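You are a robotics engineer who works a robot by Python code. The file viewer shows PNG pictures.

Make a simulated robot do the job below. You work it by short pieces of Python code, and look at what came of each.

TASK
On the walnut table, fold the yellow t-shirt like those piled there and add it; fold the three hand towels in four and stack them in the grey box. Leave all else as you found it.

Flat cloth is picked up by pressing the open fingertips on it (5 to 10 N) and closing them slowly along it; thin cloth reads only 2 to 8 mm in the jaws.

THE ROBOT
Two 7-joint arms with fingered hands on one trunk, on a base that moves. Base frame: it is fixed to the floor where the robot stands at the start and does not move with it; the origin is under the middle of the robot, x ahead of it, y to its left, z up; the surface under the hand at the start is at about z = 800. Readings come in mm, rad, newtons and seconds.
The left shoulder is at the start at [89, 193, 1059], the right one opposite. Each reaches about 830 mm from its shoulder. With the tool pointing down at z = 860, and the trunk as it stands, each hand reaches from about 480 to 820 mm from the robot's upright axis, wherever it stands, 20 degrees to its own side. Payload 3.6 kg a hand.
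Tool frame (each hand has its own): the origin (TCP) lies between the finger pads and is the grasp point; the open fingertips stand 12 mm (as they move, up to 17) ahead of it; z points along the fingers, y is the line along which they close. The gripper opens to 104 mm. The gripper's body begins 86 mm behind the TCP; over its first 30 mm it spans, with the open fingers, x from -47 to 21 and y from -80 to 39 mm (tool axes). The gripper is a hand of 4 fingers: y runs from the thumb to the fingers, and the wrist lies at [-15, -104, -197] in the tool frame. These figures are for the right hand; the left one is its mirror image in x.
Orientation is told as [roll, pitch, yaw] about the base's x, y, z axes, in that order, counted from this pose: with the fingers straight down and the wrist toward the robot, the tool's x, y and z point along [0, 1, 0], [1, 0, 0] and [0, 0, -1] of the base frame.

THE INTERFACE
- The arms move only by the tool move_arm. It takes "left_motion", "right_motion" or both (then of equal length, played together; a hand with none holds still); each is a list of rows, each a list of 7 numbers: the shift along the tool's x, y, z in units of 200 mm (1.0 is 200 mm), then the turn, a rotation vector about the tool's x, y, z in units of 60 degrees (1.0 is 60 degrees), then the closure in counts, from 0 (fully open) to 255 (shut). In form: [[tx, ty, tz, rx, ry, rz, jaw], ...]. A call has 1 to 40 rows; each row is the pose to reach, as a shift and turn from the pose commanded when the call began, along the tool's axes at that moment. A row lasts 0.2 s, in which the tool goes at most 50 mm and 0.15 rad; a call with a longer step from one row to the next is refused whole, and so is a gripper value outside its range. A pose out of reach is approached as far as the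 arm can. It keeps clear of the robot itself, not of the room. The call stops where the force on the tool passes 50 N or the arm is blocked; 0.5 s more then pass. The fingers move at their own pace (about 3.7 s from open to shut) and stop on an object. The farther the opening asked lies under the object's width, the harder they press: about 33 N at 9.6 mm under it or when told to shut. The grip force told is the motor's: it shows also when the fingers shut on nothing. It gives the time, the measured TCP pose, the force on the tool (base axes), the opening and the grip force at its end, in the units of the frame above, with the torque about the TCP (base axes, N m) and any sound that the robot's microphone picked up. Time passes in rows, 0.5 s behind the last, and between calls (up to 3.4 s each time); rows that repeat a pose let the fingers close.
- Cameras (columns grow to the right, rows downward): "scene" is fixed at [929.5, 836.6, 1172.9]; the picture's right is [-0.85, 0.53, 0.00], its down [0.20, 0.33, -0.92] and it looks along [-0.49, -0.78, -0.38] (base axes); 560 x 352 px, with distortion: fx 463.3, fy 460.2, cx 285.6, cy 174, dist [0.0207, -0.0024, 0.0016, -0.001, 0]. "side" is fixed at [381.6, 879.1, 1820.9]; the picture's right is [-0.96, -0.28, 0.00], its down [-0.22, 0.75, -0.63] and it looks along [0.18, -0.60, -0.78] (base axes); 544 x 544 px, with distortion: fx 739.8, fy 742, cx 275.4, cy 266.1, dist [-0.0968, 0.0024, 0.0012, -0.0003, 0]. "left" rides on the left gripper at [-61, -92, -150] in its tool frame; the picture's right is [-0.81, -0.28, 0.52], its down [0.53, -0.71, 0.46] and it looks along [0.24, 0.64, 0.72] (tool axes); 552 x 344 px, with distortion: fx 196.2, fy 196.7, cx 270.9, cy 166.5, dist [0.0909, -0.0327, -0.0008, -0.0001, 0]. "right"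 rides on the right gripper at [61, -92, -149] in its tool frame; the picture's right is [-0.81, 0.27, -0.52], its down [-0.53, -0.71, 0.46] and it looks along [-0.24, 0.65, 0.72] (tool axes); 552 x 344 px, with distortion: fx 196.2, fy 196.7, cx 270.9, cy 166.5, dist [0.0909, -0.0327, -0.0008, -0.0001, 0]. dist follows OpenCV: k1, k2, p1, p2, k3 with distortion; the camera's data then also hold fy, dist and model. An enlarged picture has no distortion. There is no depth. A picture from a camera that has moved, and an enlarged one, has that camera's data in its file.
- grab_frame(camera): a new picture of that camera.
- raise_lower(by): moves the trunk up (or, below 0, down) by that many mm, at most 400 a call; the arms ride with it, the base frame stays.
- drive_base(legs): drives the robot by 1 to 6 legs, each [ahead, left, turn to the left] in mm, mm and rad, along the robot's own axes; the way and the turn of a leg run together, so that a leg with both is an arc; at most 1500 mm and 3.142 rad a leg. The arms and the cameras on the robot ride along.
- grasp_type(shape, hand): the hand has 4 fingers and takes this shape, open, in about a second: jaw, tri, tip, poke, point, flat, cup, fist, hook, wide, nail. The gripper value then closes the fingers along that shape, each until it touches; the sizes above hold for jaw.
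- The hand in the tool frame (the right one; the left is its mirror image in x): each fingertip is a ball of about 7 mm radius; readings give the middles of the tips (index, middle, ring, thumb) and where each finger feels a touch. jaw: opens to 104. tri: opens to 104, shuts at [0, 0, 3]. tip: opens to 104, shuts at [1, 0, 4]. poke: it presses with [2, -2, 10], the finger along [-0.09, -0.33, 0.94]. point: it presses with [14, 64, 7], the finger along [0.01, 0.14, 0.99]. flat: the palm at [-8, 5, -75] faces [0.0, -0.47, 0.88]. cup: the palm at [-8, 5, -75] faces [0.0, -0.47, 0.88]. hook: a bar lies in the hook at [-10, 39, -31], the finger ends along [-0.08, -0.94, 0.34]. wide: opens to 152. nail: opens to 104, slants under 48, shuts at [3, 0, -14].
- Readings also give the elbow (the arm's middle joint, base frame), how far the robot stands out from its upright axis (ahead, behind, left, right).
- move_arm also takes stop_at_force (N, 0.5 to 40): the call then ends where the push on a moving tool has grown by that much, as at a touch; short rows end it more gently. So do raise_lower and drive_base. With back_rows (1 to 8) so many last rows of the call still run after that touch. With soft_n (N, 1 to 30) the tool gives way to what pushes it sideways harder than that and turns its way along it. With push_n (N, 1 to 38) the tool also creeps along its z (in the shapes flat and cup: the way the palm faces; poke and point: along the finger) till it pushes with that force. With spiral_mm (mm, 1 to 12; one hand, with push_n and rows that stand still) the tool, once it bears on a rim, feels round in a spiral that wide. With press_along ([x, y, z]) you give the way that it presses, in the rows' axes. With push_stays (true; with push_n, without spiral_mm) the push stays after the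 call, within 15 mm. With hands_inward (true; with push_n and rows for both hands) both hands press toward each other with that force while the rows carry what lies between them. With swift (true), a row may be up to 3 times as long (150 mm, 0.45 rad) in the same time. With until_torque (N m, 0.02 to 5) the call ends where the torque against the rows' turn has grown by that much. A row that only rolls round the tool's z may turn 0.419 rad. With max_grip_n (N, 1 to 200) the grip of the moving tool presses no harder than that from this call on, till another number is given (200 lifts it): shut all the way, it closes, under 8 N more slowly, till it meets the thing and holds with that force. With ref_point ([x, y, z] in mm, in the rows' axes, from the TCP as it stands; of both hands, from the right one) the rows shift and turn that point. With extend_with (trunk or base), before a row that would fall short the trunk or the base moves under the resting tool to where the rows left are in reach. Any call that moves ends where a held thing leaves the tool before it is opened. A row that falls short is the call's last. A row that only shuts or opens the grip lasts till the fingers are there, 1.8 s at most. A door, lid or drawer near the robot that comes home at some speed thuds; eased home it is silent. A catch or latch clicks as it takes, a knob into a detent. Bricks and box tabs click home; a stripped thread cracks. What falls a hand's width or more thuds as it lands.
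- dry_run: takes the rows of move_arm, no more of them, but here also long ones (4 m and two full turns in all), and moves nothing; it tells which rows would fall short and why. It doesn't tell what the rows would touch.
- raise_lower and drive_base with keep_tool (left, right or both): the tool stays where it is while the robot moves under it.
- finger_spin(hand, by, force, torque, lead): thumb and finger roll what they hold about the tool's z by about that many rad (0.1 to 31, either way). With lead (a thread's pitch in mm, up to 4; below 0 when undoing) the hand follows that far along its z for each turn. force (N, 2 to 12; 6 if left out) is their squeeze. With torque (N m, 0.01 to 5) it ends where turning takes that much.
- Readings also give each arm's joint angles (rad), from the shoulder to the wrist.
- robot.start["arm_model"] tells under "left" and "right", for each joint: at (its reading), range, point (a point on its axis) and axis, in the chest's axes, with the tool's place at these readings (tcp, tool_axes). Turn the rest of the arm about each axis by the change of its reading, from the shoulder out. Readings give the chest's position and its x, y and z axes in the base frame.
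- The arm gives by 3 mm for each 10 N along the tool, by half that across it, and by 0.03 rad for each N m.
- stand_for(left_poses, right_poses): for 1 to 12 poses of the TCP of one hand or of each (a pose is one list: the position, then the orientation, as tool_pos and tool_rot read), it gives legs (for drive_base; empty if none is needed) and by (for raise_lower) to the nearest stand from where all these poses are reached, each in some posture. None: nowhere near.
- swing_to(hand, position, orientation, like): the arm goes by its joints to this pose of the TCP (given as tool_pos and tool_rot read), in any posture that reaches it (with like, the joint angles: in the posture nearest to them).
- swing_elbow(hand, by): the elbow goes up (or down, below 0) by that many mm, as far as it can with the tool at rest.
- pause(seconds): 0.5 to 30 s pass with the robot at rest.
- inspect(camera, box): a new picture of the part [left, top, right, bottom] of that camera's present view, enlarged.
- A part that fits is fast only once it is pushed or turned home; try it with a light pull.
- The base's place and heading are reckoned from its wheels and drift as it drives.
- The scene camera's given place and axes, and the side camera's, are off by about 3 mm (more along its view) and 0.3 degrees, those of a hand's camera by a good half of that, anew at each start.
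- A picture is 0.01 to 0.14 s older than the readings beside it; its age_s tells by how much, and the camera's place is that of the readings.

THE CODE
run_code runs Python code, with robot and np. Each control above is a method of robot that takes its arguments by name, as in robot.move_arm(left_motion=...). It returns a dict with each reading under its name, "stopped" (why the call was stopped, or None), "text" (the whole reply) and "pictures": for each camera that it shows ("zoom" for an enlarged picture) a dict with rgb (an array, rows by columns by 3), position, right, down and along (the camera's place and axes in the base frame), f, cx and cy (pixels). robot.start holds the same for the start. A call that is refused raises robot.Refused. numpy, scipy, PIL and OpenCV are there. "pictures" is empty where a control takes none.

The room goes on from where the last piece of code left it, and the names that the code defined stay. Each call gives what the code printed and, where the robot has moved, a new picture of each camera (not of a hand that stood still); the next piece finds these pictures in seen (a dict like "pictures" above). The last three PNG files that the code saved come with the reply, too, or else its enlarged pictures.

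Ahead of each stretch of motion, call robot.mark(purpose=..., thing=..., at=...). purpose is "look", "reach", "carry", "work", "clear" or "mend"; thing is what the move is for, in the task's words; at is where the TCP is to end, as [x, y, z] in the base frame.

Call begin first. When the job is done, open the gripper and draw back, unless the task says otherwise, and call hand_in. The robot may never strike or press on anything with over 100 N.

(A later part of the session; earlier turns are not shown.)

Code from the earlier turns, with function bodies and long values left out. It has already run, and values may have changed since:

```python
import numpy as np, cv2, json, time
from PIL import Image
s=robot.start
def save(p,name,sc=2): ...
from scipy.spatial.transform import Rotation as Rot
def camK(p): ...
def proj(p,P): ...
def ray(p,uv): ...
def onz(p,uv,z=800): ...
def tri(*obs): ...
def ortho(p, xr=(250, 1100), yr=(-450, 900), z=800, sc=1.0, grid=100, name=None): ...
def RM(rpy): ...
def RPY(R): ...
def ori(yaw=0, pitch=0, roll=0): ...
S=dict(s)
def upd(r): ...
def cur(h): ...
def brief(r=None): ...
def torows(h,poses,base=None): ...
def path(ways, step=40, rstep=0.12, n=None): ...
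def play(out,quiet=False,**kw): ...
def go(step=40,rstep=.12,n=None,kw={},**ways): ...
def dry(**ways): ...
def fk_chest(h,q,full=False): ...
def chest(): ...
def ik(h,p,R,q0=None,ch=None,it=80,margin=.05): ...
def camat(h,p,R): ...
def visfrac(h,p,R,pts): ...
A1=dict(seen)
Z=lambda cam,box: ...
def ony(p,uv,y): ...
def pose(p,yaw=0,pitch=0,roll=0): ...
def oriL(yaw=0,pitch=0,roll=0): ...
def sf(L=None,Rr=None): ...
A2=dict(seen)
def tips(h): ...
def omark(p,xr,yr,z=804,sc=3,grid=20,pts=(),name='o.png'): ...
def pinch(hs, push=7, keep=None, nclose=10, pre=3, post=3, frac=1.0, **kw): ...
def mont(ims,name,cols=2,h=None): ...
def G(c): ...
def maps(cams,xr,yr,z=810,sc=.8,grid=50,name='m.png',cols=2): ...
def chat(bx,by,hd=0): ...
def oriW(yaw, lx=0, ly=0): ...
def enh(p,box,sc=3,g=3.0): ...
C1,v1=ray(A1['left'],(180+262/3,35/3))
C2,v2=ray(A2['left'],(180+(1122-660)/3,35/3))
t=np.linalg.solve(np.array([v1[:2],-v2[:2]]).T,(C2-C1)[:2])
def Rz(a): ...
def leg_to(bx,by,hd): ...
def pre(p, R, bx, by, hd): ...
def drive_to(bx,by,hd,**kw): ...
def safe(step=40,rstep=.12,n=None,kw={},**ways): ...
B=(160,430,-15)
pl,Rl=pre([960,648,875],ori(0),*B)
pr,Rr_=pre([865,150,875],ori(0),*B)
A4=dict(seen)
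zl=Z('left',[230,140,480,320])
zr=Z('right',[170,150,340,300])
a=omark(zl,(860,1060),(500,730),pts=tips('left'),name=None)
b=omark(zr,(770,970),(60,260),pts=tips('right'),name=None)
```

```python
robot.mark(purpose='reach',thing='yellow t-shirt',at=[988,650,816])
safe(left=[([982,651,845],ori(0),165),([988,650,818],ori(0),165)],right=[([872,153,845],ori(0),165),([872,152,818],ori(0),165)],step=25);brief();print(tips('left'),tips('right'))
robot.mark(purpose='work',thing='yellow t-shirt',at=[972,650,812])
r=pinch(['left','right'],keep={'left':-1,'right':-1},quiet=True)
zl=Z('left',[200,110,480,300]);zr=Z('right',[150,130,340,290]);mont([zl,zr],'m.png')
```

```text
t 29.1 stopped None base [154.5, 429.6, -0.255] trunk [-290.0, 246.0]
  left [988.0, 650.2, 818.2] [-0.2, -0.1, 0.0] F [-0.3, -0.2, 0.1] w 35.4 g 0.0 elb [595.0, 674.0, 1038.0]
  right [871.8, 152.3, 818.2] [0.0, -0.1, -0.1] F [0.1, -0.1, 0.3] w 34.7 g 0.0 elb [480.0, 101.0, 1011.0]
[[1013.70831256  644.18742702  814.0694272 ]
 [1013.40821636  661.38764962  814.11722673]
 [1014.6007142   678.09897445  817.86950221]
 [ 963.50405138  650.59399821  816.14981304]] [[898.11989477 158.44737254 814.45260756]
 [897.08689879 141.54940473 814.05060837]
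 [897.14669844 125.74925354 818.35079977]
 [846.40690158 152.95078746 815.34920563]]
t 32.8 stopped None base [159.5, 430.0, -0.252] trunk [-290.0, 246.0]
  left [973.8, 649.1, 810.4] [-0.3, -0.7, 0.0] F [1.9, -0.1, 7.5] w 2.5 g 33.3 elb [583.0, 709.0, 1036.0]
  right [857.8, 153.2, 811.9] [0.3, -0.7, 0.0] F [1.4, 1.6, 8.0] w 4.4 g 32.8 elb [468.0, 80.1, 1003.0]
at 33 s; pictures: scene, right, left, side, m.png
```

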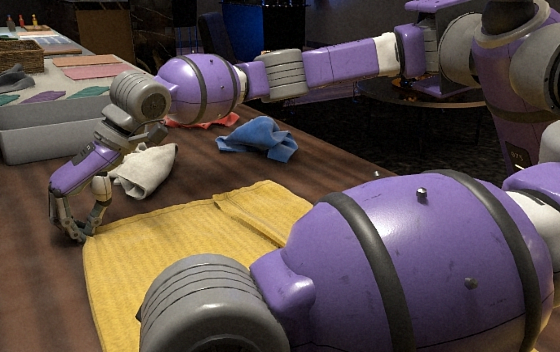

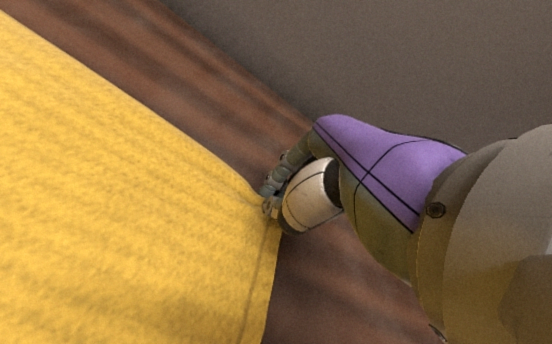

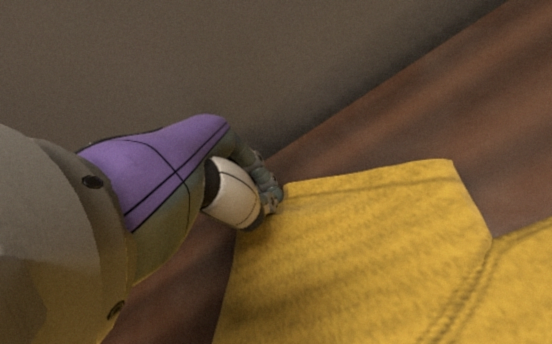

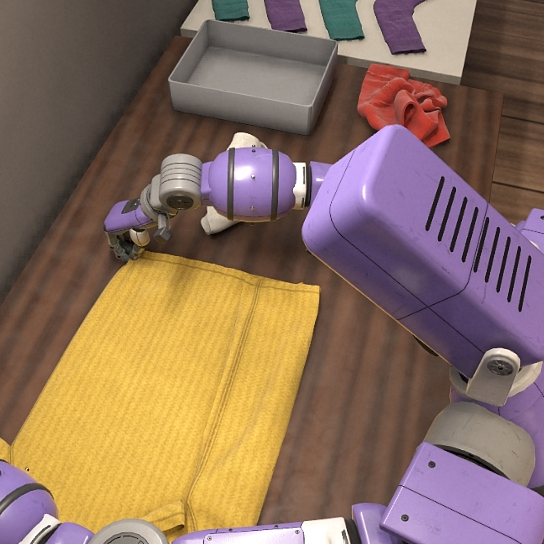

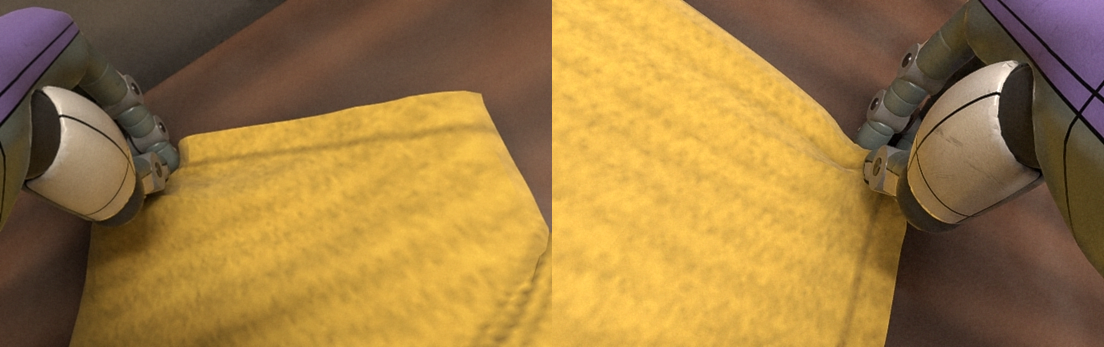

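```python
robot.mark(purpose='work',thing='yellow t-shirt',at=[845,650,945])
safe(left=[([945,650,866],ori(0,-3),255),([845,650,945],ori(0,-10),255)],right=[([848,153,838],ori(0,-3),255),([815,153,865],ori(0,-10),255)],step=22);brief()
```

```text
t 33.8 stopped stopped in row 4 (left hand): the held thing left the tool; the commanded pose is now the measured one base [159.4, 430.1, -0.252] trunk [-290.0, 246.0]
  left [947.8, 650.8, 856.6] [0.4, -2.3, 0.2] F [0.4, -0.2, 0.2] w 0.0 g 8.3 elb [562.0, 756.0, 1058.0]
  right [847.9, 151.6, 830.5] [-0.2, -2.1, -0.2] F [-0.2, 0.5, -0.1] w 1.8 g 33.1 elb [458.0, 61.0, 1007.0]
at 34 s; pictures: scene, right, left, side
```

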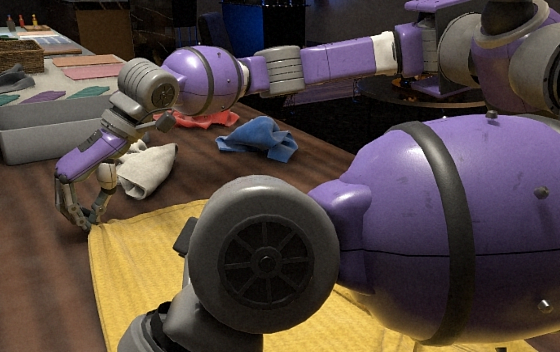

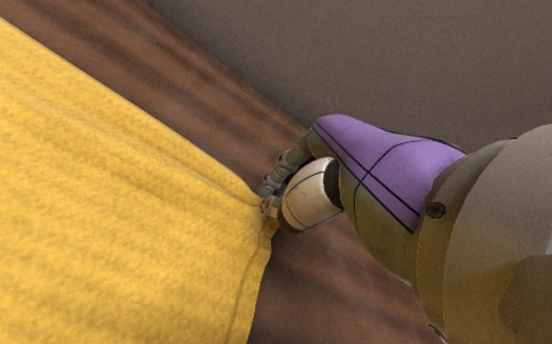

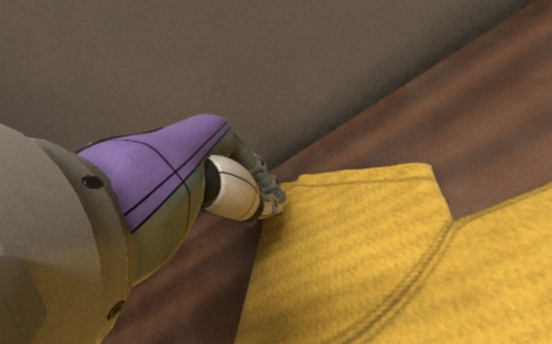

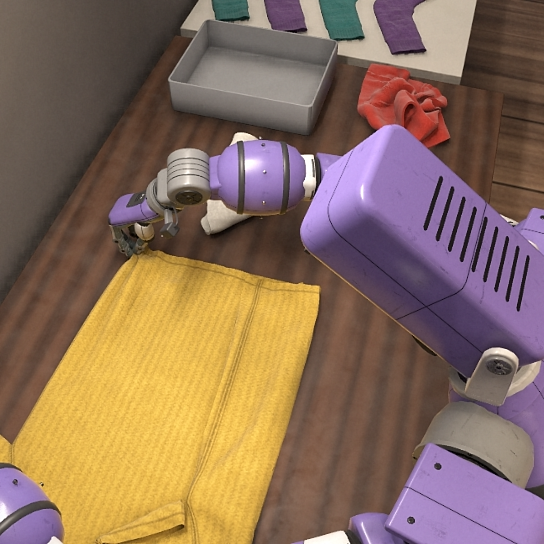

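```python
zl=Z('left',[220,130,480,300]);save(Z('left',[235,145,355,265]),'a.png',1.5)
omark(zl,(860,1060),(500,730),pts=tips('left'),name='o.png');print(S['left_fingertips'],S['right_fingertips'])
```

```text
[[-6.3, 9.0, 5.7], [10.4, 4.3, 4.6], [27.7, 1.3, 0.7], [0.2, 0.3, 2.5]] [[6.9, 10.1, 4.6], [-10.7, 9.5, 4.1], [-27.7, 2.0, -0.4], [-0.1, -1.5, -0.4]]
at 35 s; pictures: a.png, o.png
```

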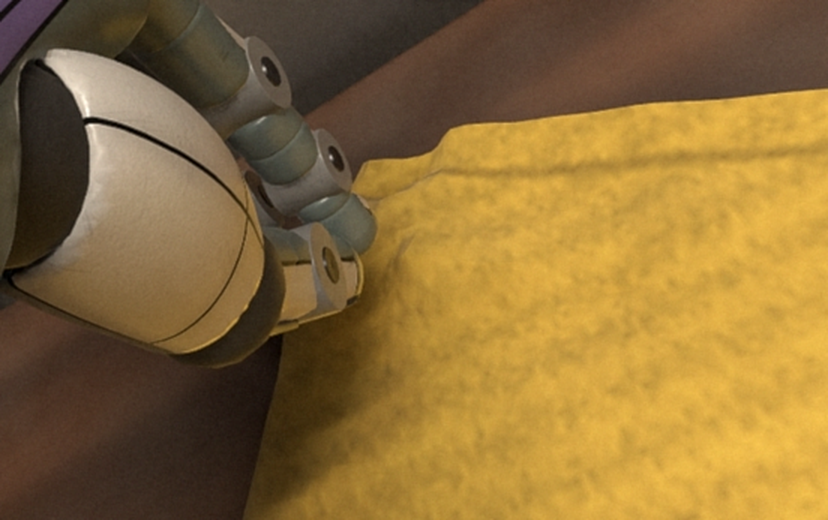

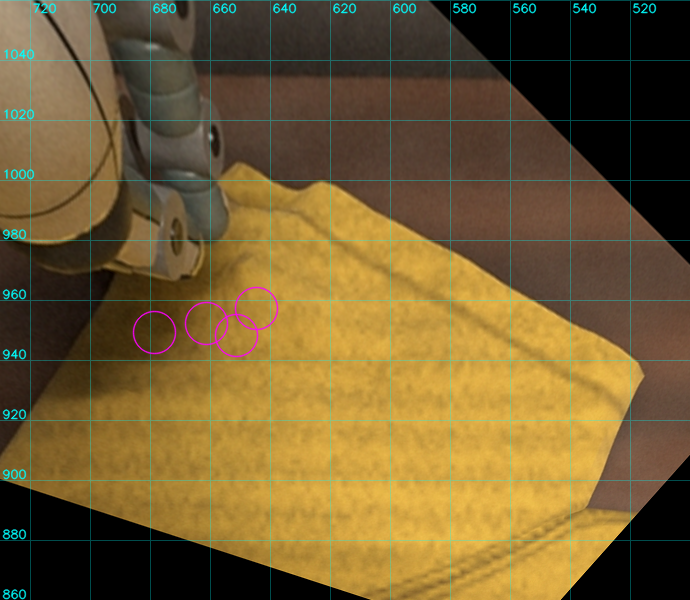

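```python
robot.mark(purpose='mend',thing='yellow t-shirt',at=[958,646,813])
safe(left=[([955,648,842],ori(0),150),([959,646,817],ori(0),138)],n=8);brief();print(tips('left'))
r=pinch(['left'],keep={'left':-.7},push=8,quiet=True,nclose=12);print(S['left_fingertips'])
zl=Z('left',[220,130,400,270]);save(zl,'a.png',1.5)
```

```text
t 36.7 stopped None base [159.5, 430.1, -0.252] trunk [-290.0, 246.0]
  left [959.4, 646.3, 816.4] [0.0, 0.2, 0.1] F [0.0, -0.2, 0.0] w 45.1 g 0.1 elb [575.0, 729.0, 1039.0]
  right [848.5, 151.7, 830.1] [-0.2, -2.0, -0.1] F [0.2, 0.4, 0.1] w 0.0 g 32.7 elb [458.0, 61.0, 1007.0]
[[990.59788806 639.86238286 812.57522993]
 [991.46127909 657.76414544 812.37163154]
 [989.94169405 674.56113987 815.87760353]
 [927.98731406 646.33717474 813.32562527]]
t 40.6 stopped None base [159.4, 430.1, -0.252] trunk [-290.0, 246.0]
  left [946.1, 644.7, 810.0] [0.0, -0.3, 0.0] F [-0.1, 0.0, 8.3] w 4.8 g 33.1 elb [567.0, 745.0, 1037.0]
  right [847.8, 151.6, 830.6] [-0.1, -2.1, -0.1] F [0.0, 0.3, 0.0] w 0.0 g 33.3 elb [458.0, 61.0, 1007.0]
[[-7.2, 1.3, 0.6], [12.0, 11.4, 2.3], [27.8, 6.0, 0.5], [1.5, 6.8, -3.4]]
at 41 s; pictures: scene, left, side, a.png
```

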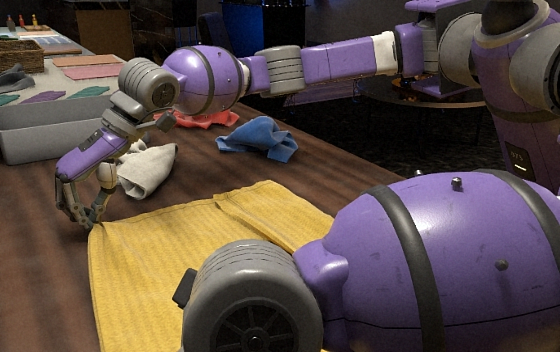

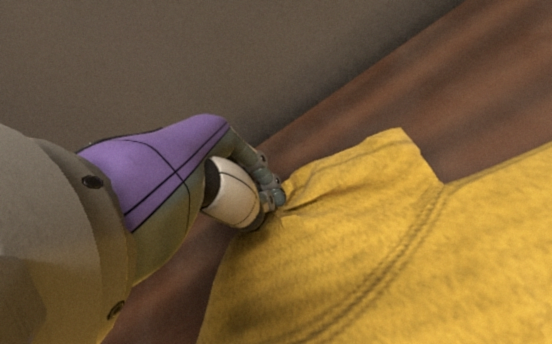

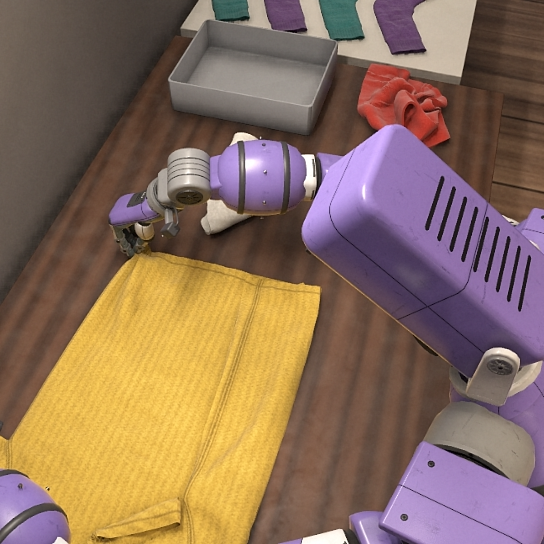

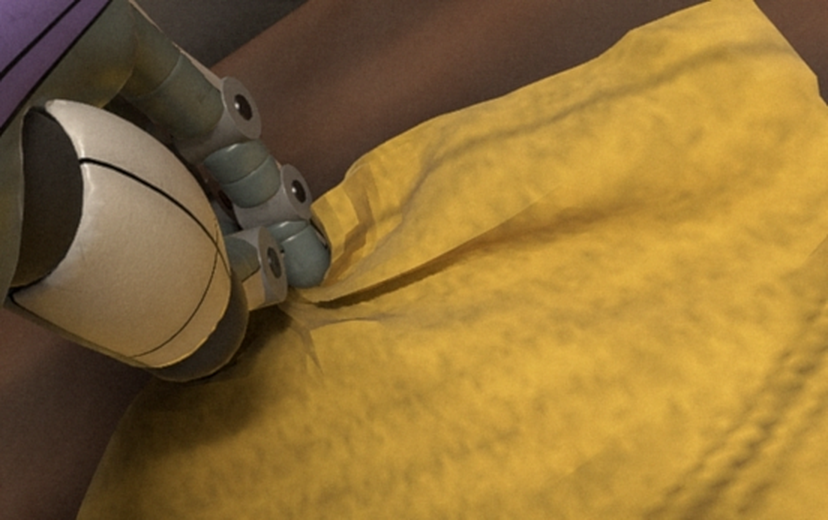

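```python
robot.mark(purpose='work',thing='yellow t-shirt',at=[840,646,925])
safe(left=[([938,645,832],ori(0,-1),255),([905,646,875],ori(0,-4),255),([840,646,925],ori(0,-10),255)],right=[([846,152,833],ori(0,-2),255),([836,152,846],ori(0,-5),255),([815,152,862],ori(0,-10),255)],step=18);brief()
zl=Z('left',[220,130,400,270]);zr=Z('right',[150,130,340,290]);mont([zl,zr],'m.png')
```

```text
t 43.1 stopped None base [159.4, 430.1, -0.252] trunk [-290.0, 246.0]
  left [839.6, 647.0, 920.3] [0.0, -9.5, 0.1] F [0.0, -0.3, 0.0] w 3.2 g 33.3 elb [482.0, 845.0, 1070.0]
  right [815.3, 152.4, 861.8] [0.0, -9.9, -0.1] F [-0.1, 0.3, 0.1] w 0.0 g 32.8 elb [420.0, 12.0, 1003.0]
at 44 s; pictures: scene, right, left, side, m.png
```

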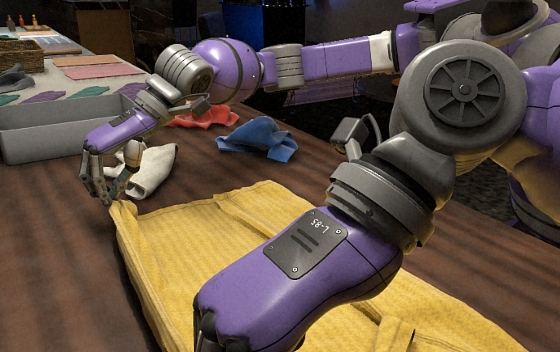

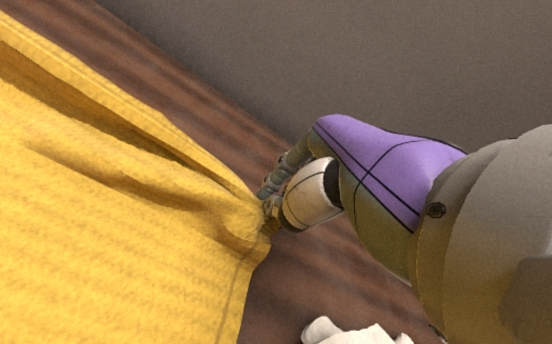

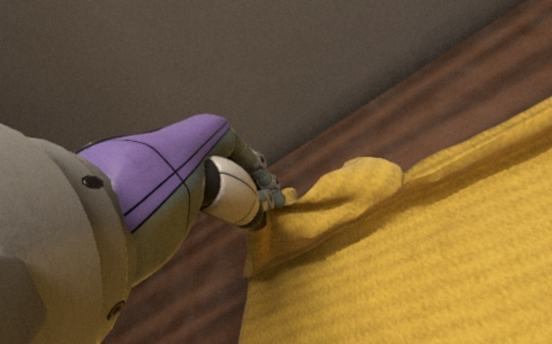

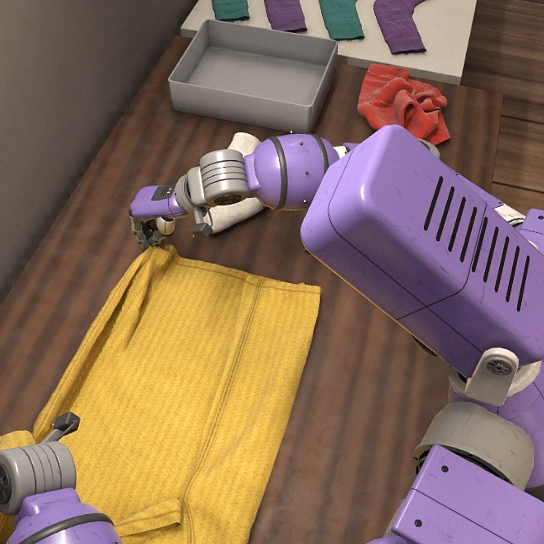

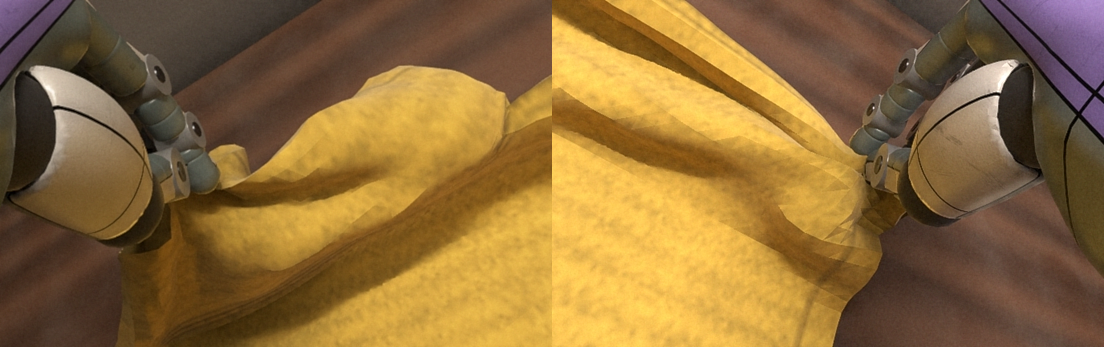

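```python
robot.mark(purpose='work',thing='yellow t-shirt',at=[735,647,920])
drive_to(54,430,np.degrees(S['robot x, y, heading'][2]));brief()
maps(['side','right'],(450,950),(50,900),z=812)
```

```text
t 45.6 stopped None base [56.0, 432.6, -0.253] trunk [-290.0, 246.0]
  left [735.2, 647.4, 919.7] [0.1, -9.8, 0.1] F [0.0, -0.3, -0.3] w 3.2 g 32.7 elb [376.0, 846.0, 1070.0]
  right [711.3, 152.5, 861.3] [0.0, -9.8, -0.1] F [0.0, 0.4, -0.1] w 0.0 g 33.2 elb [316.0, 12.0, 1003.0]
at 46 s; pictures: scene, right, left, side, m.png
```

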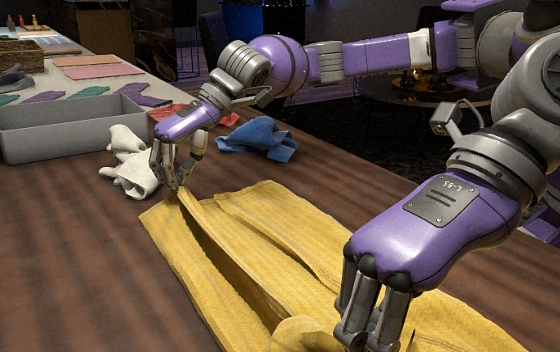

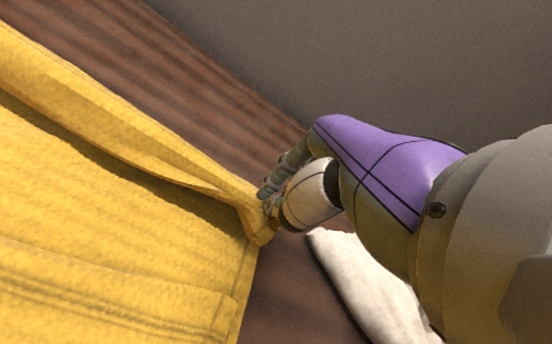

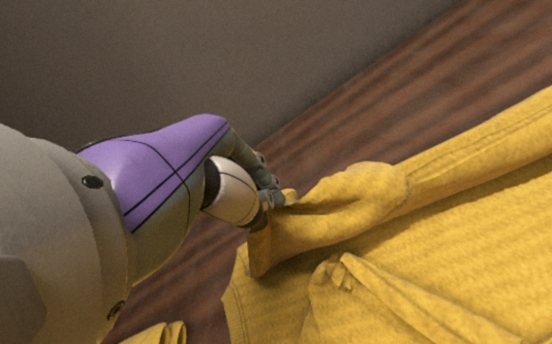

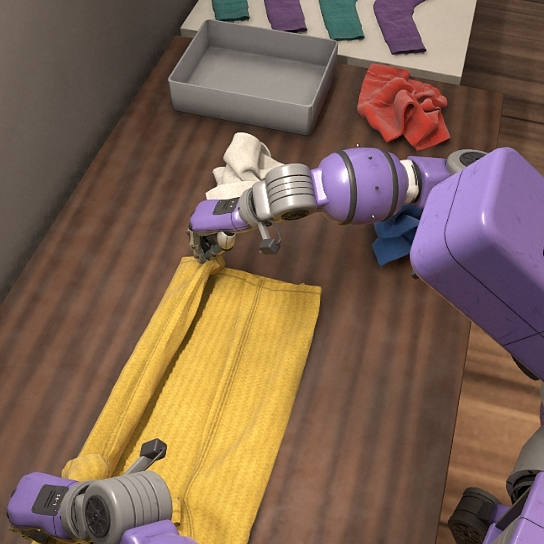

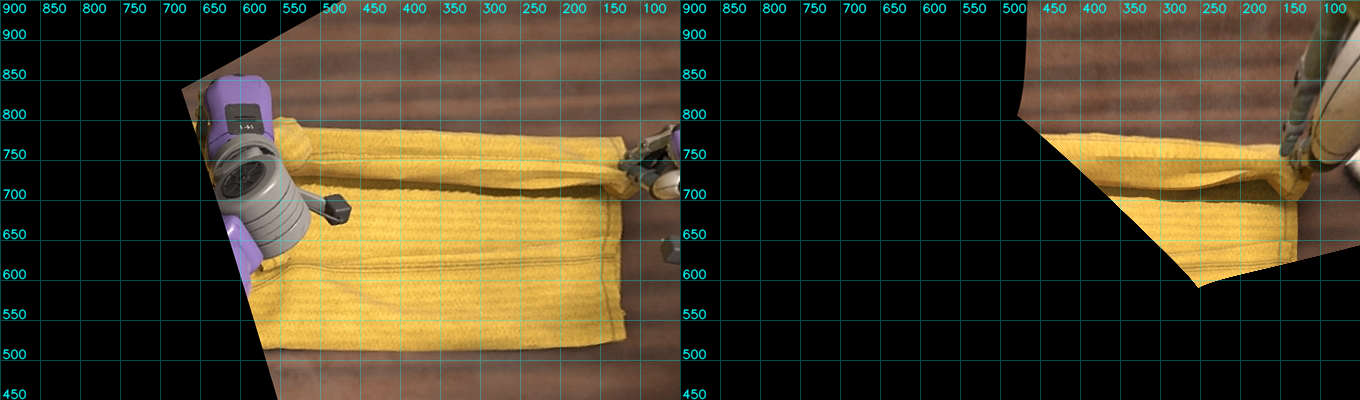

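```python
robot.mark(purpose='work',thing='yellow t-shirt',at=[628,647,838])
safe(left=[([670,647,885],ori(0,-15),255),([628,647,840],ori(0,-20),255)],right=[([700,152,845],ori(0,-15),255),([692,152,828],ori(0,-20),255)],step=22);brief()
maps(['side','left'],(450,950),(50,900),z=812)
zl=Z('left',[200,110,460,300]);zr=Z('right',[120,130,340,290]);mont([zl,zr],'m2.png')
```

```text
t 48.1 stopped None base [55.7, 432.6, -0.253] trunk [-290.0, 246.0]
  left [627.3, 647.0, 840.0] [0.0, -19.7, -0.2] F [0.2, -0.3, 0.3] w 3.2 g 32.9 elb [294.0, 890.0, 1053.0]
  right [691.0, 152.6, 828.7] [0.2, -20.0, 0.1] F [0.3, 0.3, 0.6] w 0.0 g 32.8 elb [277.0, -11.0, 967.0]
at 48 s; pictures: scene, right, left, side, m.png, m2.png
```

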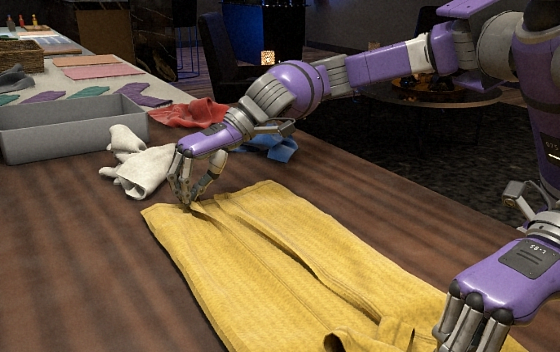

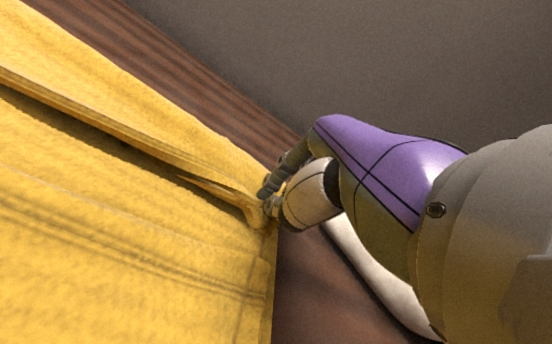

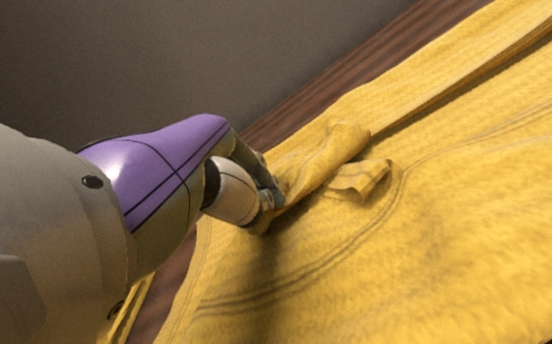

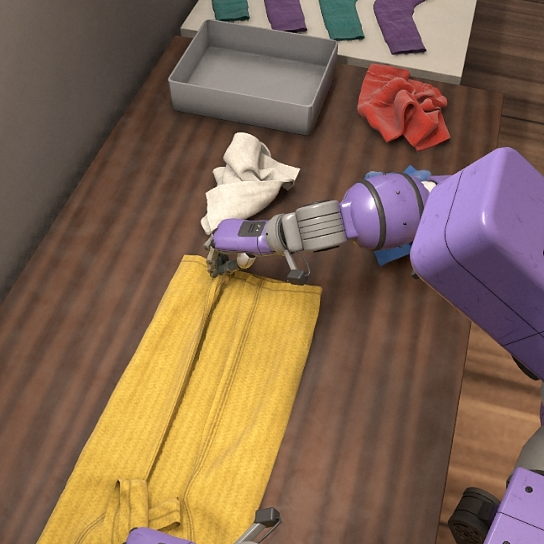

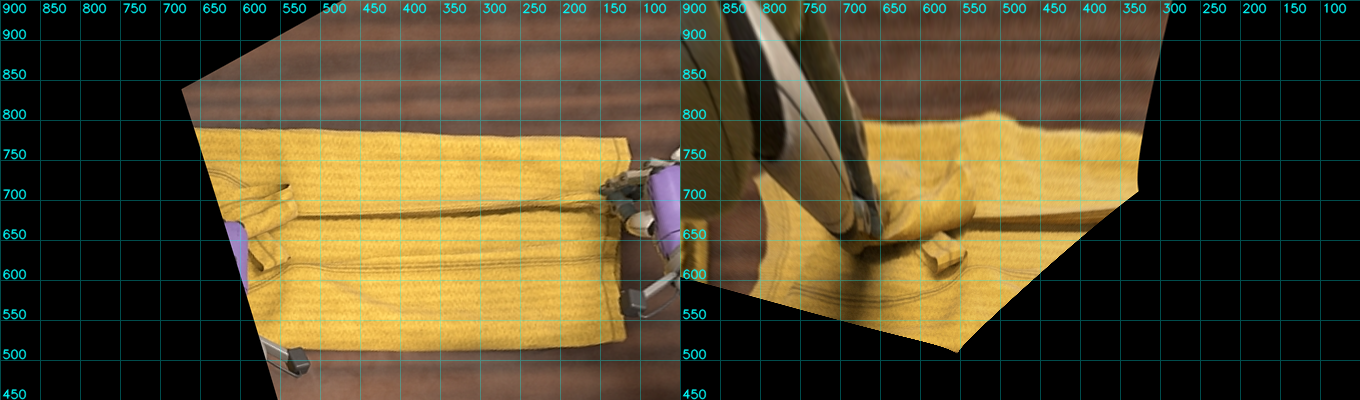

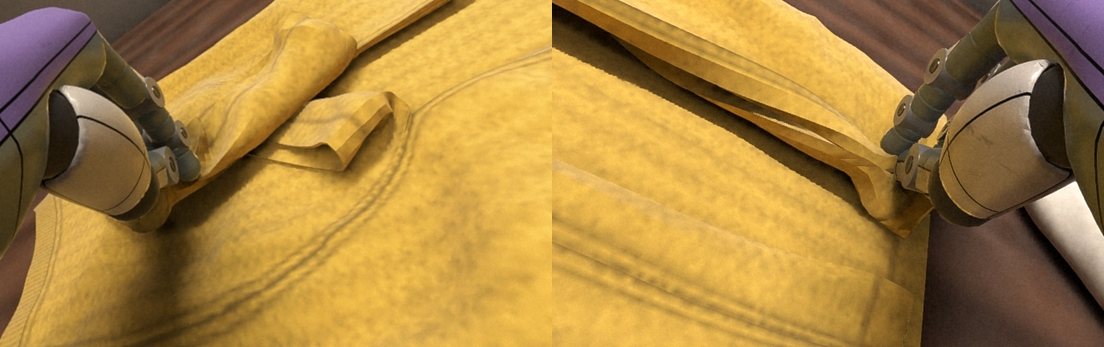

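```python
robot.mark(purpose='work',thing='yellow t-shirt',at=[608,645,836])
safe(left=[([608,645,836],ori(0,-20),255)],right=[([689,152,827],ori(0,-20),255)],n=3)
robot.mark(purpose='clear',thing='yellow t-shirt',at=[600,645,900])
safe(left=[([606,645,840],ori(0,-17),190),([602,645,852],ori(0,-12),140),([600,645,905],ori(0,-3),130)],right=[([688,152,831],ori(0,-17),190),([686,152,843],ori(0,-12),140),([690,140,895],ori(0,-3),130)],step=12,rstep=.04);brief()
maps(['side','left'],(450,950),(50,900),z=812)
```

```text
t 52.1 stopped None base [55.7, 432.6, -0.253] trunk [-290.0, 246.0]
  left [599.6, 644.7, 905.2] [0.2, -3.1, -0.3] F [-0.2, 0.2, -0.1] w 49.0 g 0.0 elb [306.0, 885.0, 1065.0]
  right [689.6, 140.1, 895.2] [-0.2, -3.1, -0.3] F [0.0, 0.1, 0.3] w 47.6 g 0.2 elb [317.0, 8.0, 1028.0]
at 52 s; pictures: scene, right, left, side, m.png
```

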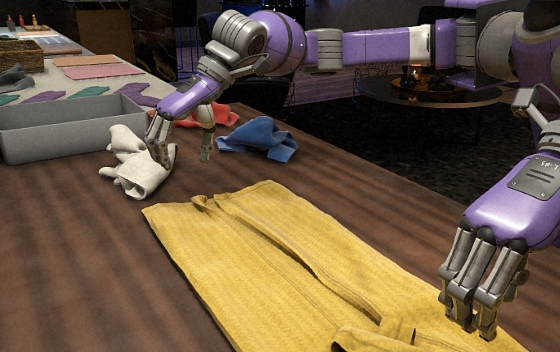

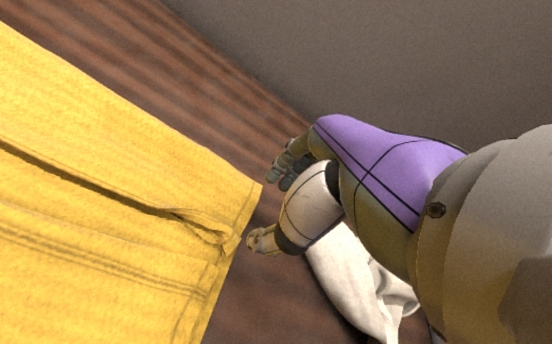

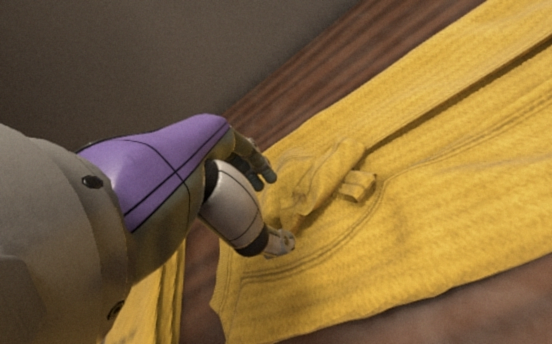

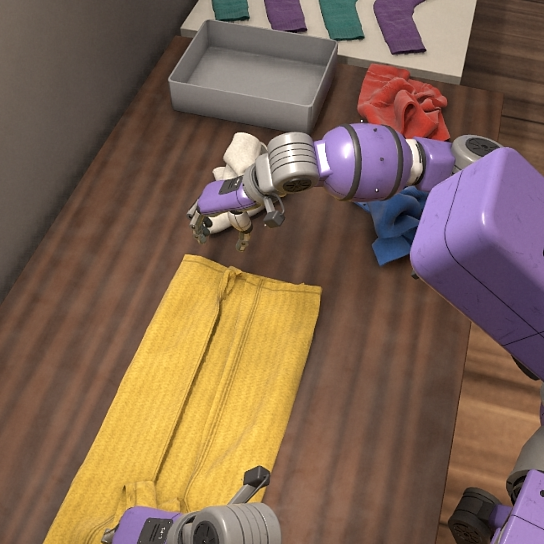

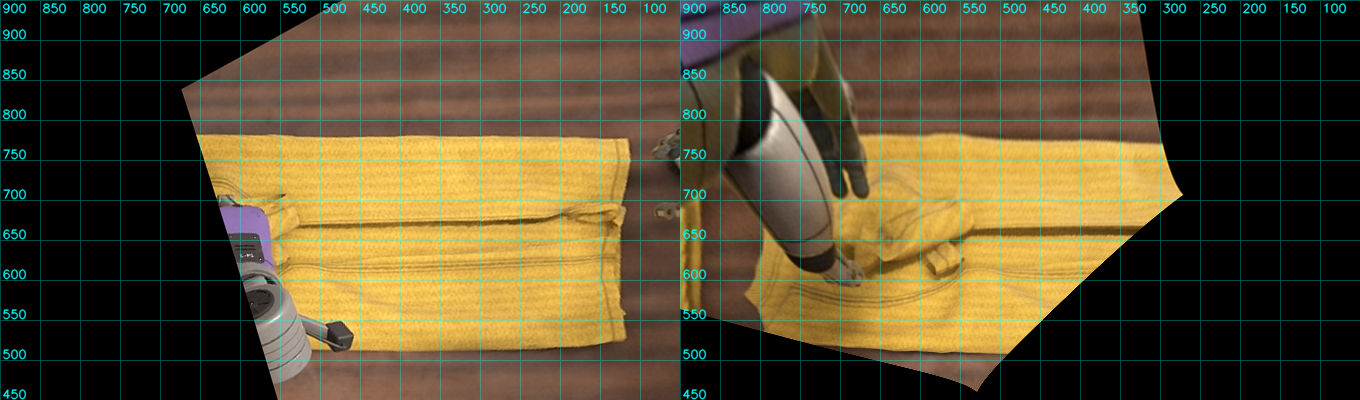

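```python
A5=dict(seen)
za=Z('left',[245,115,405,260]);zb=Z('scene',[310,270,470,352]);zc=Z('side',[80,450,200,544]);zd=Z('side',[170,235,330,320]);mont([za,zb,zc,zd],'m.png')
save(za,'a.png',2)
```

```text
at 52 s; pictures: m.png, a.png
```

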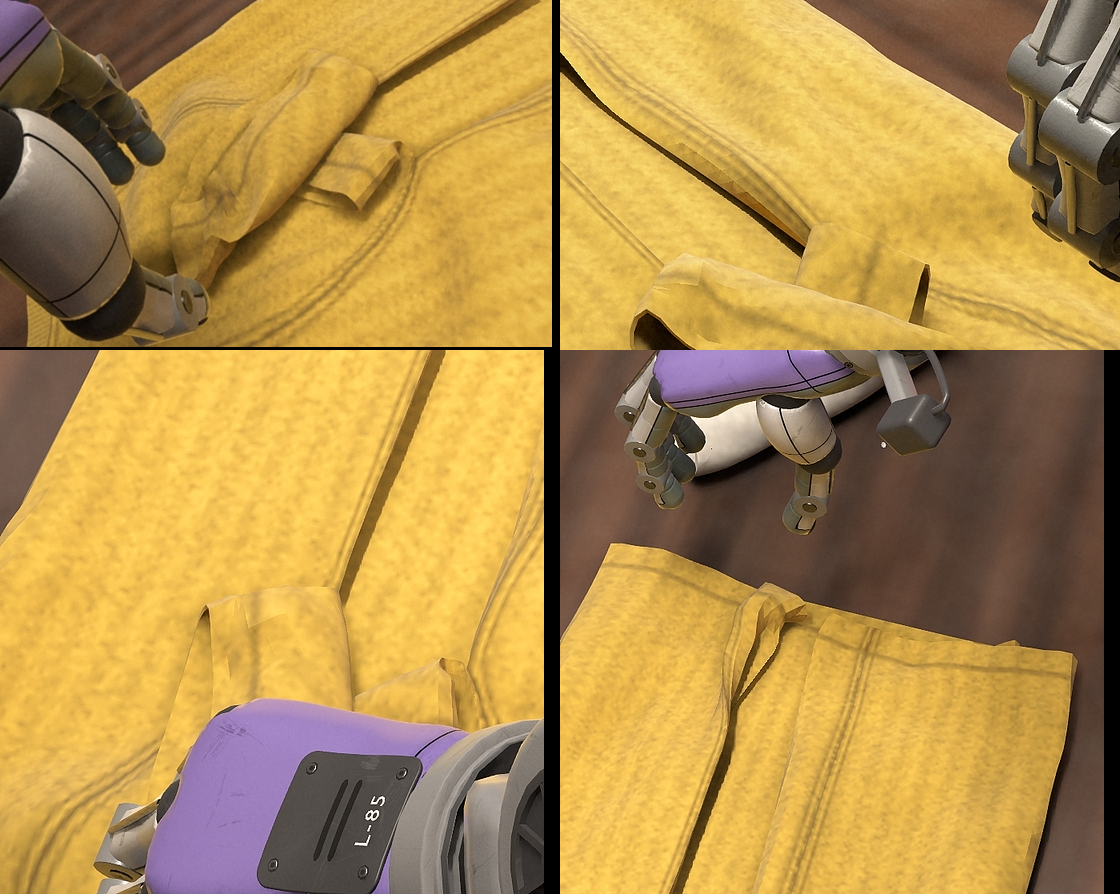

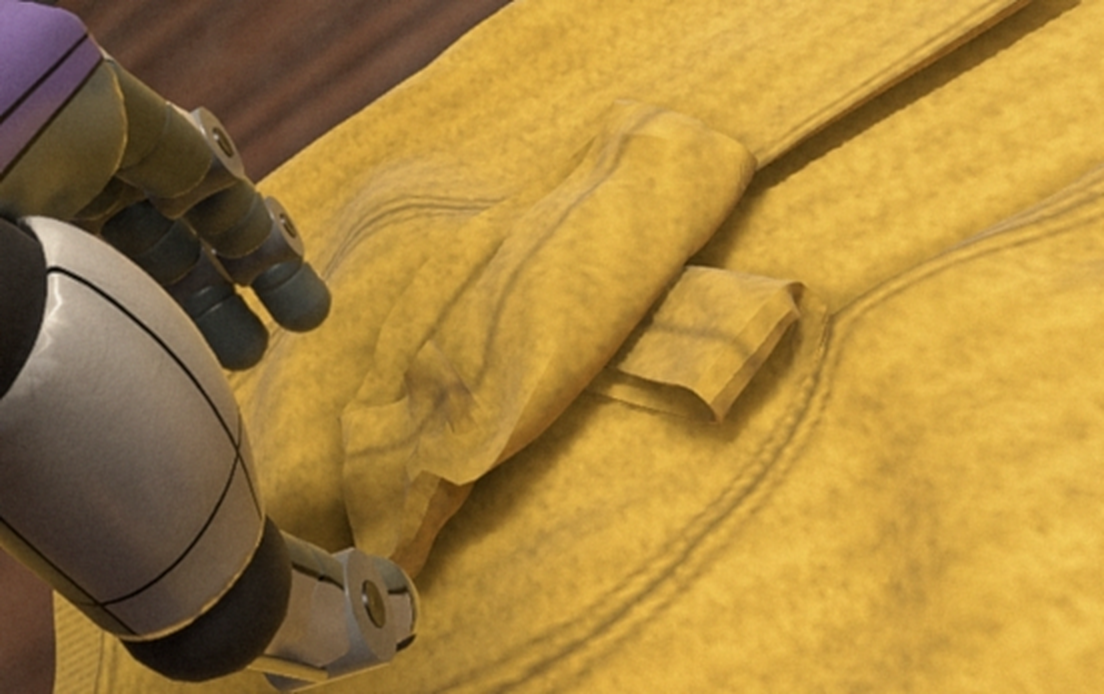

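```python
def inrobot(p,b):
    q=dict(p);M=Rz(-b[2]);q['position']=M@(p['position']-np.array([b[0],b[1],0]))
    for k in('right','down','along'): q[k]=M@p[k]
    return q
for u4,u5 in[((304,236),(412,262)),((398,126),(507,148)),((372,282),(470,305))]:
    print(tri((inrobot(A4['side'],(154,429.5,-.255)),u4),(inrobot(A5['side'],(55.7,432.6,-.253)),u5)))
def segd(a,b,c,d):
    t=np.linspace(0,1,7)[:,None];P=a+(b-a)*t;v=d-c;L=max(v@v,1e-9)
    u=np.clip(((P-c)@v)/L,0,1)[:,None];return np.linalg.norm(P-(c+u*v),axis=1).min()
def caps(h,p,R,pts):
    p=np.array(p,float);sg=1 if h=='right' else -1
    cam=p+R@[61*sg,-92,-149];palm=p+R@[-12*sg,-10,-85]
    return [(pts[1],pts[3],55),(pts[3],pts[5],68),(pts[5],palm,48),(palm,p+R@[-10*sg,0,-15],38),(cam,cam,28)]
def body(ch):
    c,Rc=ch
    return [(c+Rc@[0,0,-330],c+Rc@[0,0,0],115),(c+Rc@[30,0,170],c+Rc@[30,0,300],105)]
def clear2(A,B_): return min(segd(a[0],a[1],b[0],b[1])-a[2]-b[2] for a in A for b in B_)
def ikbest(h,p,R,ch,q0=None):
    best=None
    seeds=[q0] if q0 is not None else []
    seeds+=[S[h+'_joint angles'],s[h+'_joint angles']]
    for q in seeds:
        r=ik(h,p,R,q0=q,ch=ch,it=50,margin=.04)
        if best is None or r[1]+300*r[2]<best[1]+300*best[2]: best=r
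        if best[1]<1.5: break
    return best
def ev(B,seq,q=None,verbose=False):
    ch=chat(*B);q=dict(q or {});worst=0;cl=1e9;zmin=1e9
    for st in seq:
        C={}
        for h,(p,R) in st.items():
            qq,e,er,pts=ikbest(h,p,R,ch,q.get(h));q[h]=qq;worst=max(worst,e+100*er);C[h]=caps(h,p,R,pts)
            cl=min(cl,clear2(C[h][1:],body(ch))+0);zmin=min(zmin,pts[3][2]-65,pts[5][2]-60)
            if verbose: print(h,np.round(p),round(e),np.round(qq,2),np.round(pts[3]),round(clear2(C[h][1:],body(ch))))
        if len(C)==2:
            d=clear2(C['left'][1:],C['right'][1:]);cl=min(cl,d)
            if verbose: print('  arms',round(d))
    return round(worst),round(cl),round(zmin)
t0=time.time()
res=[]
for name,xl,xr,yl,yr in[('Rfar 90/90',533,757,90,90),('Rfar 45/90',535,757,45,90),('Rfar 0/90',540,757,0,90),('Rfar -90/90',533,757,-90,90),('Rfar 0/0',540,750,0,0),('Lfar 0/0',750,540,0,0),('Lfar -90/90',757,533,-90,90)]:
    rr=[]
    for bx in(0,80):
        for dy in(-350,-200,-50,100,250):
            for hd in(-25,0,25,50):
                seq=[{'left':([xl,y,z],oriW(yl,0,ly)),'right':([xr,y,z],oriW(yr,0,ly))} for y,z,ly in[(0,812,0),(180,1010,-5),(180,850,-25)]]
                if (name[0]=='R' and (hd<0 or dy>100)) or (name[0]=='L' and (hd>0 or dy<-50)): continue
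                rr.append((ev((bx,dy,hd),seq),bx,dy,hd))
    rr.sort(key=lambda a:(max(a[0][0],2),-a[0][1]));print(name,rr[:4])
print(time.time()-t0)
```

```text
(array([ 311.39552598,  103.99383363, 1322.81276062]), [0.6401207008110439, 0.6401207008111356])
(array([ 278.9666017 ,   -7.23714877, 1384.61338305]), [1.060704927056513, 1.0607049270567515])
(array([ 258.06864518,   54.89881443, 1237.94457938]), [1.2411477584128563, 1.2411477584129398])
Rfar 90/90 [((104, -18, 928), 80, -200, 50), ((112, -48, 917), 80, -50, 25), ((120, -112, 908), 80, 100, 0), ((123, -45, 932), 80, -50, 50)]
Rfar 45/90 [((104, 53, 928), 80, -200, 50), ((105, 12, 873), 80, -50, 50), ((112, 1, 917), 80, -50, 25), ((120, -78, 908), 80, 100, 0)]
Rfar 0/90 [((82, 32, 884), 80, -50, 50), ((93, 36, 929), 0, -50, 50), ((104, 77, 928), 80, -200, 50), ((112, 40, 917), 80, -50, 25)]
Rfar -90/90 [((82, 15, 925), 80, -50, 50), ((90, 8, 935), 0, -50, 50), ((104, 53, 928), 80, -200, 50), ((112, 39, 914), 80, -50, 25)]
Rfar 0/0 [((0, 24, 926), 80, -50, 25), ((0, -1, 925), 80, 100, 0), ((1, -25, 883), 80, 100, 25), ((5, 32, 884), 80, -50, 50)]
Lfar 0/0 [((0, -25, 915), 80, 250, -25), ((1, -29, 914), 80, 100, 0), ((11, 3, 919), 0, 250, -25), ((28, -55, 892), 0, 100, 0)]
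Lfar -90/90 [((69, 4, 926), 80, 100, 0), ((83, -75, 936), 80, -50, 0), ((86, -73, 919), 0, 250, -25), ((87, -73, 917), 80, 250, -25)]
16.441084384918213
at 52 s; pictures: none, as the robot has not moved
```

```python
ql=np.array(S['left_joint angles']);print(ql,S['right_joint angles'])
print(fk_chest('left',ql)[0],fk_chest('right',ql)[0]);print(np.round(fk_chest('left',ql)[1],2),np.round(fk_chest('right',ql)[1],2))
QM=np.array([2.0,.9,-1.2,1.8,1.1,-1.4,.9])
def ikbest(h,p,R,ch,q0=None):
    best=None
    seeds=[q0] if q0 is not None else []
    seeds+=SEEDS[h]
    for q in seeds:
        r=ik(h,p,R,q0=q,ch=ch,it=50,margin=.04)
        if best is None or r[1]+300*r[2]<best[1]+300*best[2]: best=r
        if best[1]<1.5: break
    return best
SEEDS={'left':[QM],'right':[QM]}
for name,xl,xr,yl,yr in[('Rfar 90/90',533,757,90,90),('Rfar 45/90',535,757,45,90),('Rfar 0/90',540,757,0,90),('Rfar -90/90',533,757,-90,90),('Rfar 0/0',540,750,0,0),('Lfar -90/90',757,533,-90,90)]:
    rr=[]
    for bx in(0,80):
        for dy in(-450,-350,-200,-50,100,250):
            for hd in(-25,0,25,50,70):
                seq=[{'left':([xl,y,z],oriW(yl,0,ly)),'right':([xr,y,z],oriW(yr,0,ly))} for y,z,ly in[(0,812,0),(180,1010,-5),(180,850,-25)]]
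                if (name[0]=='R' and (hd<0 or dy>100)) or (name[0]=='L' and (hd>0 or dy<-50)): continue
                rr.append((ev((bx,dy,hd),seq),bx,dy,hd))
    rr.sort(key=lambda a:(max(a[0][0],2),-a[0][1]));print(name,rr[:4])
```

```text
[ 2.135  1.529 -1.396  2.274  1.056 -1.3    1.049] [2.023, 0.59, -1.237, 1.415, -2.105, 1.19, -2.576]
[426.49245784 343.91253851  92.01071075] [ 426.46319285 -343.90338017   92.03470926]
[[-0.2   0.76  0.61]
 [ 0.97  0.25  0.02]
 [-0.14  0.6  -0.79]] [[ 0.2   0.76  0.61]
 [ 0.97 -0.25 -0.02]
 [ 0.14  0.6  -0.79]]
Rfar 90/90 [((36, -17, 932), 80, -50, 25), ((43, 18, 948), 80, -200, 50), ((51, -115, 950), 80, 100, 0), ((99, -44, 950), 0, -50, 25)]
Rfar 45/90 [((36, 1, 932), 80, -50, 25), ((43, 52, 921), 80, -200, 50), ((51, -83, 949), 80, 100, 0), ((65, -29, 911), 80, 100, 25)]
Rfar 0/90 [((0, -25, 863), 80, 100, 25), ((5, 32, 884), 80, -50, 50), ((36, 40, 896), 80, -50, 25), ((43, 102, 914), 80, -200, 50)]
Rfar -90/90 [((0, 86, 861), 80, 100, 25), ((31, 14, 925), 80, -50, 50), ((36, 75, 888), 80, -50, 25), ((40, 45, 916), 0, 100, 25)]
Rfar 0/0 [((0, 24, 896), 80, -50, 25), ((0, -1, 896), 80, 100, 0), ((0, -25, 863), 80, 100, 25), ((5, 32, 884), 80, -50, 50)]
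Lfar -90/90 [((2, 59, 898), 80, 250, -25), ((31, 6, 924), 80, 100, 0), ((35, 17, 913), 80, 100, -25), ((41, -38, 914), 80, -50, 0)]
at 52 s; pictures: none, as the robot has not moved
```

```python
def search(seq,bxs,bys,hds,top=5):
    rr=[(ev((bx,by,hd),seq),bx,by,hd) for bx in bxs for by in bys for hd in hds]
    rr.sort(key=lambda a:(max(a[0][0],2),-min(a[0][1],45)));return rr[:top]
seq=[{'left':([528,y,z],oriW(-90,0,ly)),'right':([763,y,z],oriW(90,0,ly))} for y,z,ly in[(150,814,0),(340,1010,-5),(340,1010,-10),(480,850,-20)]]
print('half',search(seq,(60,100,130),(200,260,320,380),(10,20,30,40),10))
for yl in(45,65,90):
    seq=[{'left':([535,y,z],oriW(yl,0,ly)),'right':([757,y,z],oriW(90,0,ly))} for y,z,ly in[(495,822,0),(640,1000,15),(680,1180,35)]]
    print('lift',yl,search(seq,(80,130),(250,320,390,460),(30,45,60),6))
for yl in(-45,-25,0):
    seq=[{'left':([x,1122,z],oriW(yl,lx,0)),'right':([x,900,z],oriW(0,lx,0))} for x,z,lx in[(560,1120,25),(650,1000,5),(722,862,-15)]]
    print('lay',yl,search(seq,(0,60,120),(700,760),(10,20,30),6))
```

```text
half [((1, 67, 881), 100, 260, 30), ((1, 52, 871), 100, 320, 20), ((2, 74, 889), 130, 200, 30), ((1, 68, 893), 130, 200, 40), ((0, 48, 875), 130, 260, 30), ((0, 27, 870), 130, 320, 20), ((0, 14, 876), 130, 380, 10), ((3, 51, 883), 130, 260, 20), ((5, 72, 921), 100, 200, 40), ((7, 39, 874), 100, 380, 10)]
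lift 45 [((0, -32, 921), 130, 250, 45), ((0, -51, 928), 80, 320, 45), ((0, -52, 937), 80, 250, 60), ((0, -55, 928), 130, 250, 60), ((0, -63, 932), 130, 320, 30), ((2, -75, 931), 80, 390, 30)]
lift 65 [((0, -38, 939), 130, 250, 45), ((1, -56, 929), 130, 250, 60), ((0, -66, 945), 80, 320, 45), ((0, -89, 951), 130, 320, 45), ((20, -19, 928), 80, 250, 45), ((29, -7, 934), 130, 250, 30)]
lift 90 [((0, -55, 940), 130, 250, 45), ((20, -49, 940), 80, 250, 45), ((20, -97, 946), 80, 320, 45), ((28, -82, 955), 130, 250, 60), ((41, -80, 951), 130, 320, 45), ((44, -31, 938), 80, 320, 30)]
lay -45 [((0, -115, 982), 120, 760, 10), ((16, -99, 1002), 120, 700, 10), ((18, -122, 1004), 120, 760, 20), ((41, -74, 996), 60, 760, 10), ((42, -106, 1006), 120, 700, 20), ((48, -104, 1002), 120, 760, 30)]
lay -25 [((0, -99, 980), 120, 700, 10), ((0, -115, 971), 120, 760, 10), ((0, -122, 986), 120, 760, 20), ((11, -106, 1004), 120, 700, 20), ((12, -74, 996), 60, 760, 10), ((23, -104, 1005), 120, 760, 30)]
lay 0 [((1, -74, 985), 60, 760, 10), ((0, -99, 971), 120, 700, 10), ((0, -106, 983), 120, 700, 20), ((0, -115, 968), 120, 760, 10), ((1, -122, 977), 120, 760, 20), ((7, -56, 1002), 60, 700, 10)]
at 52 s; pictures: none, as the robot has not moved
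```

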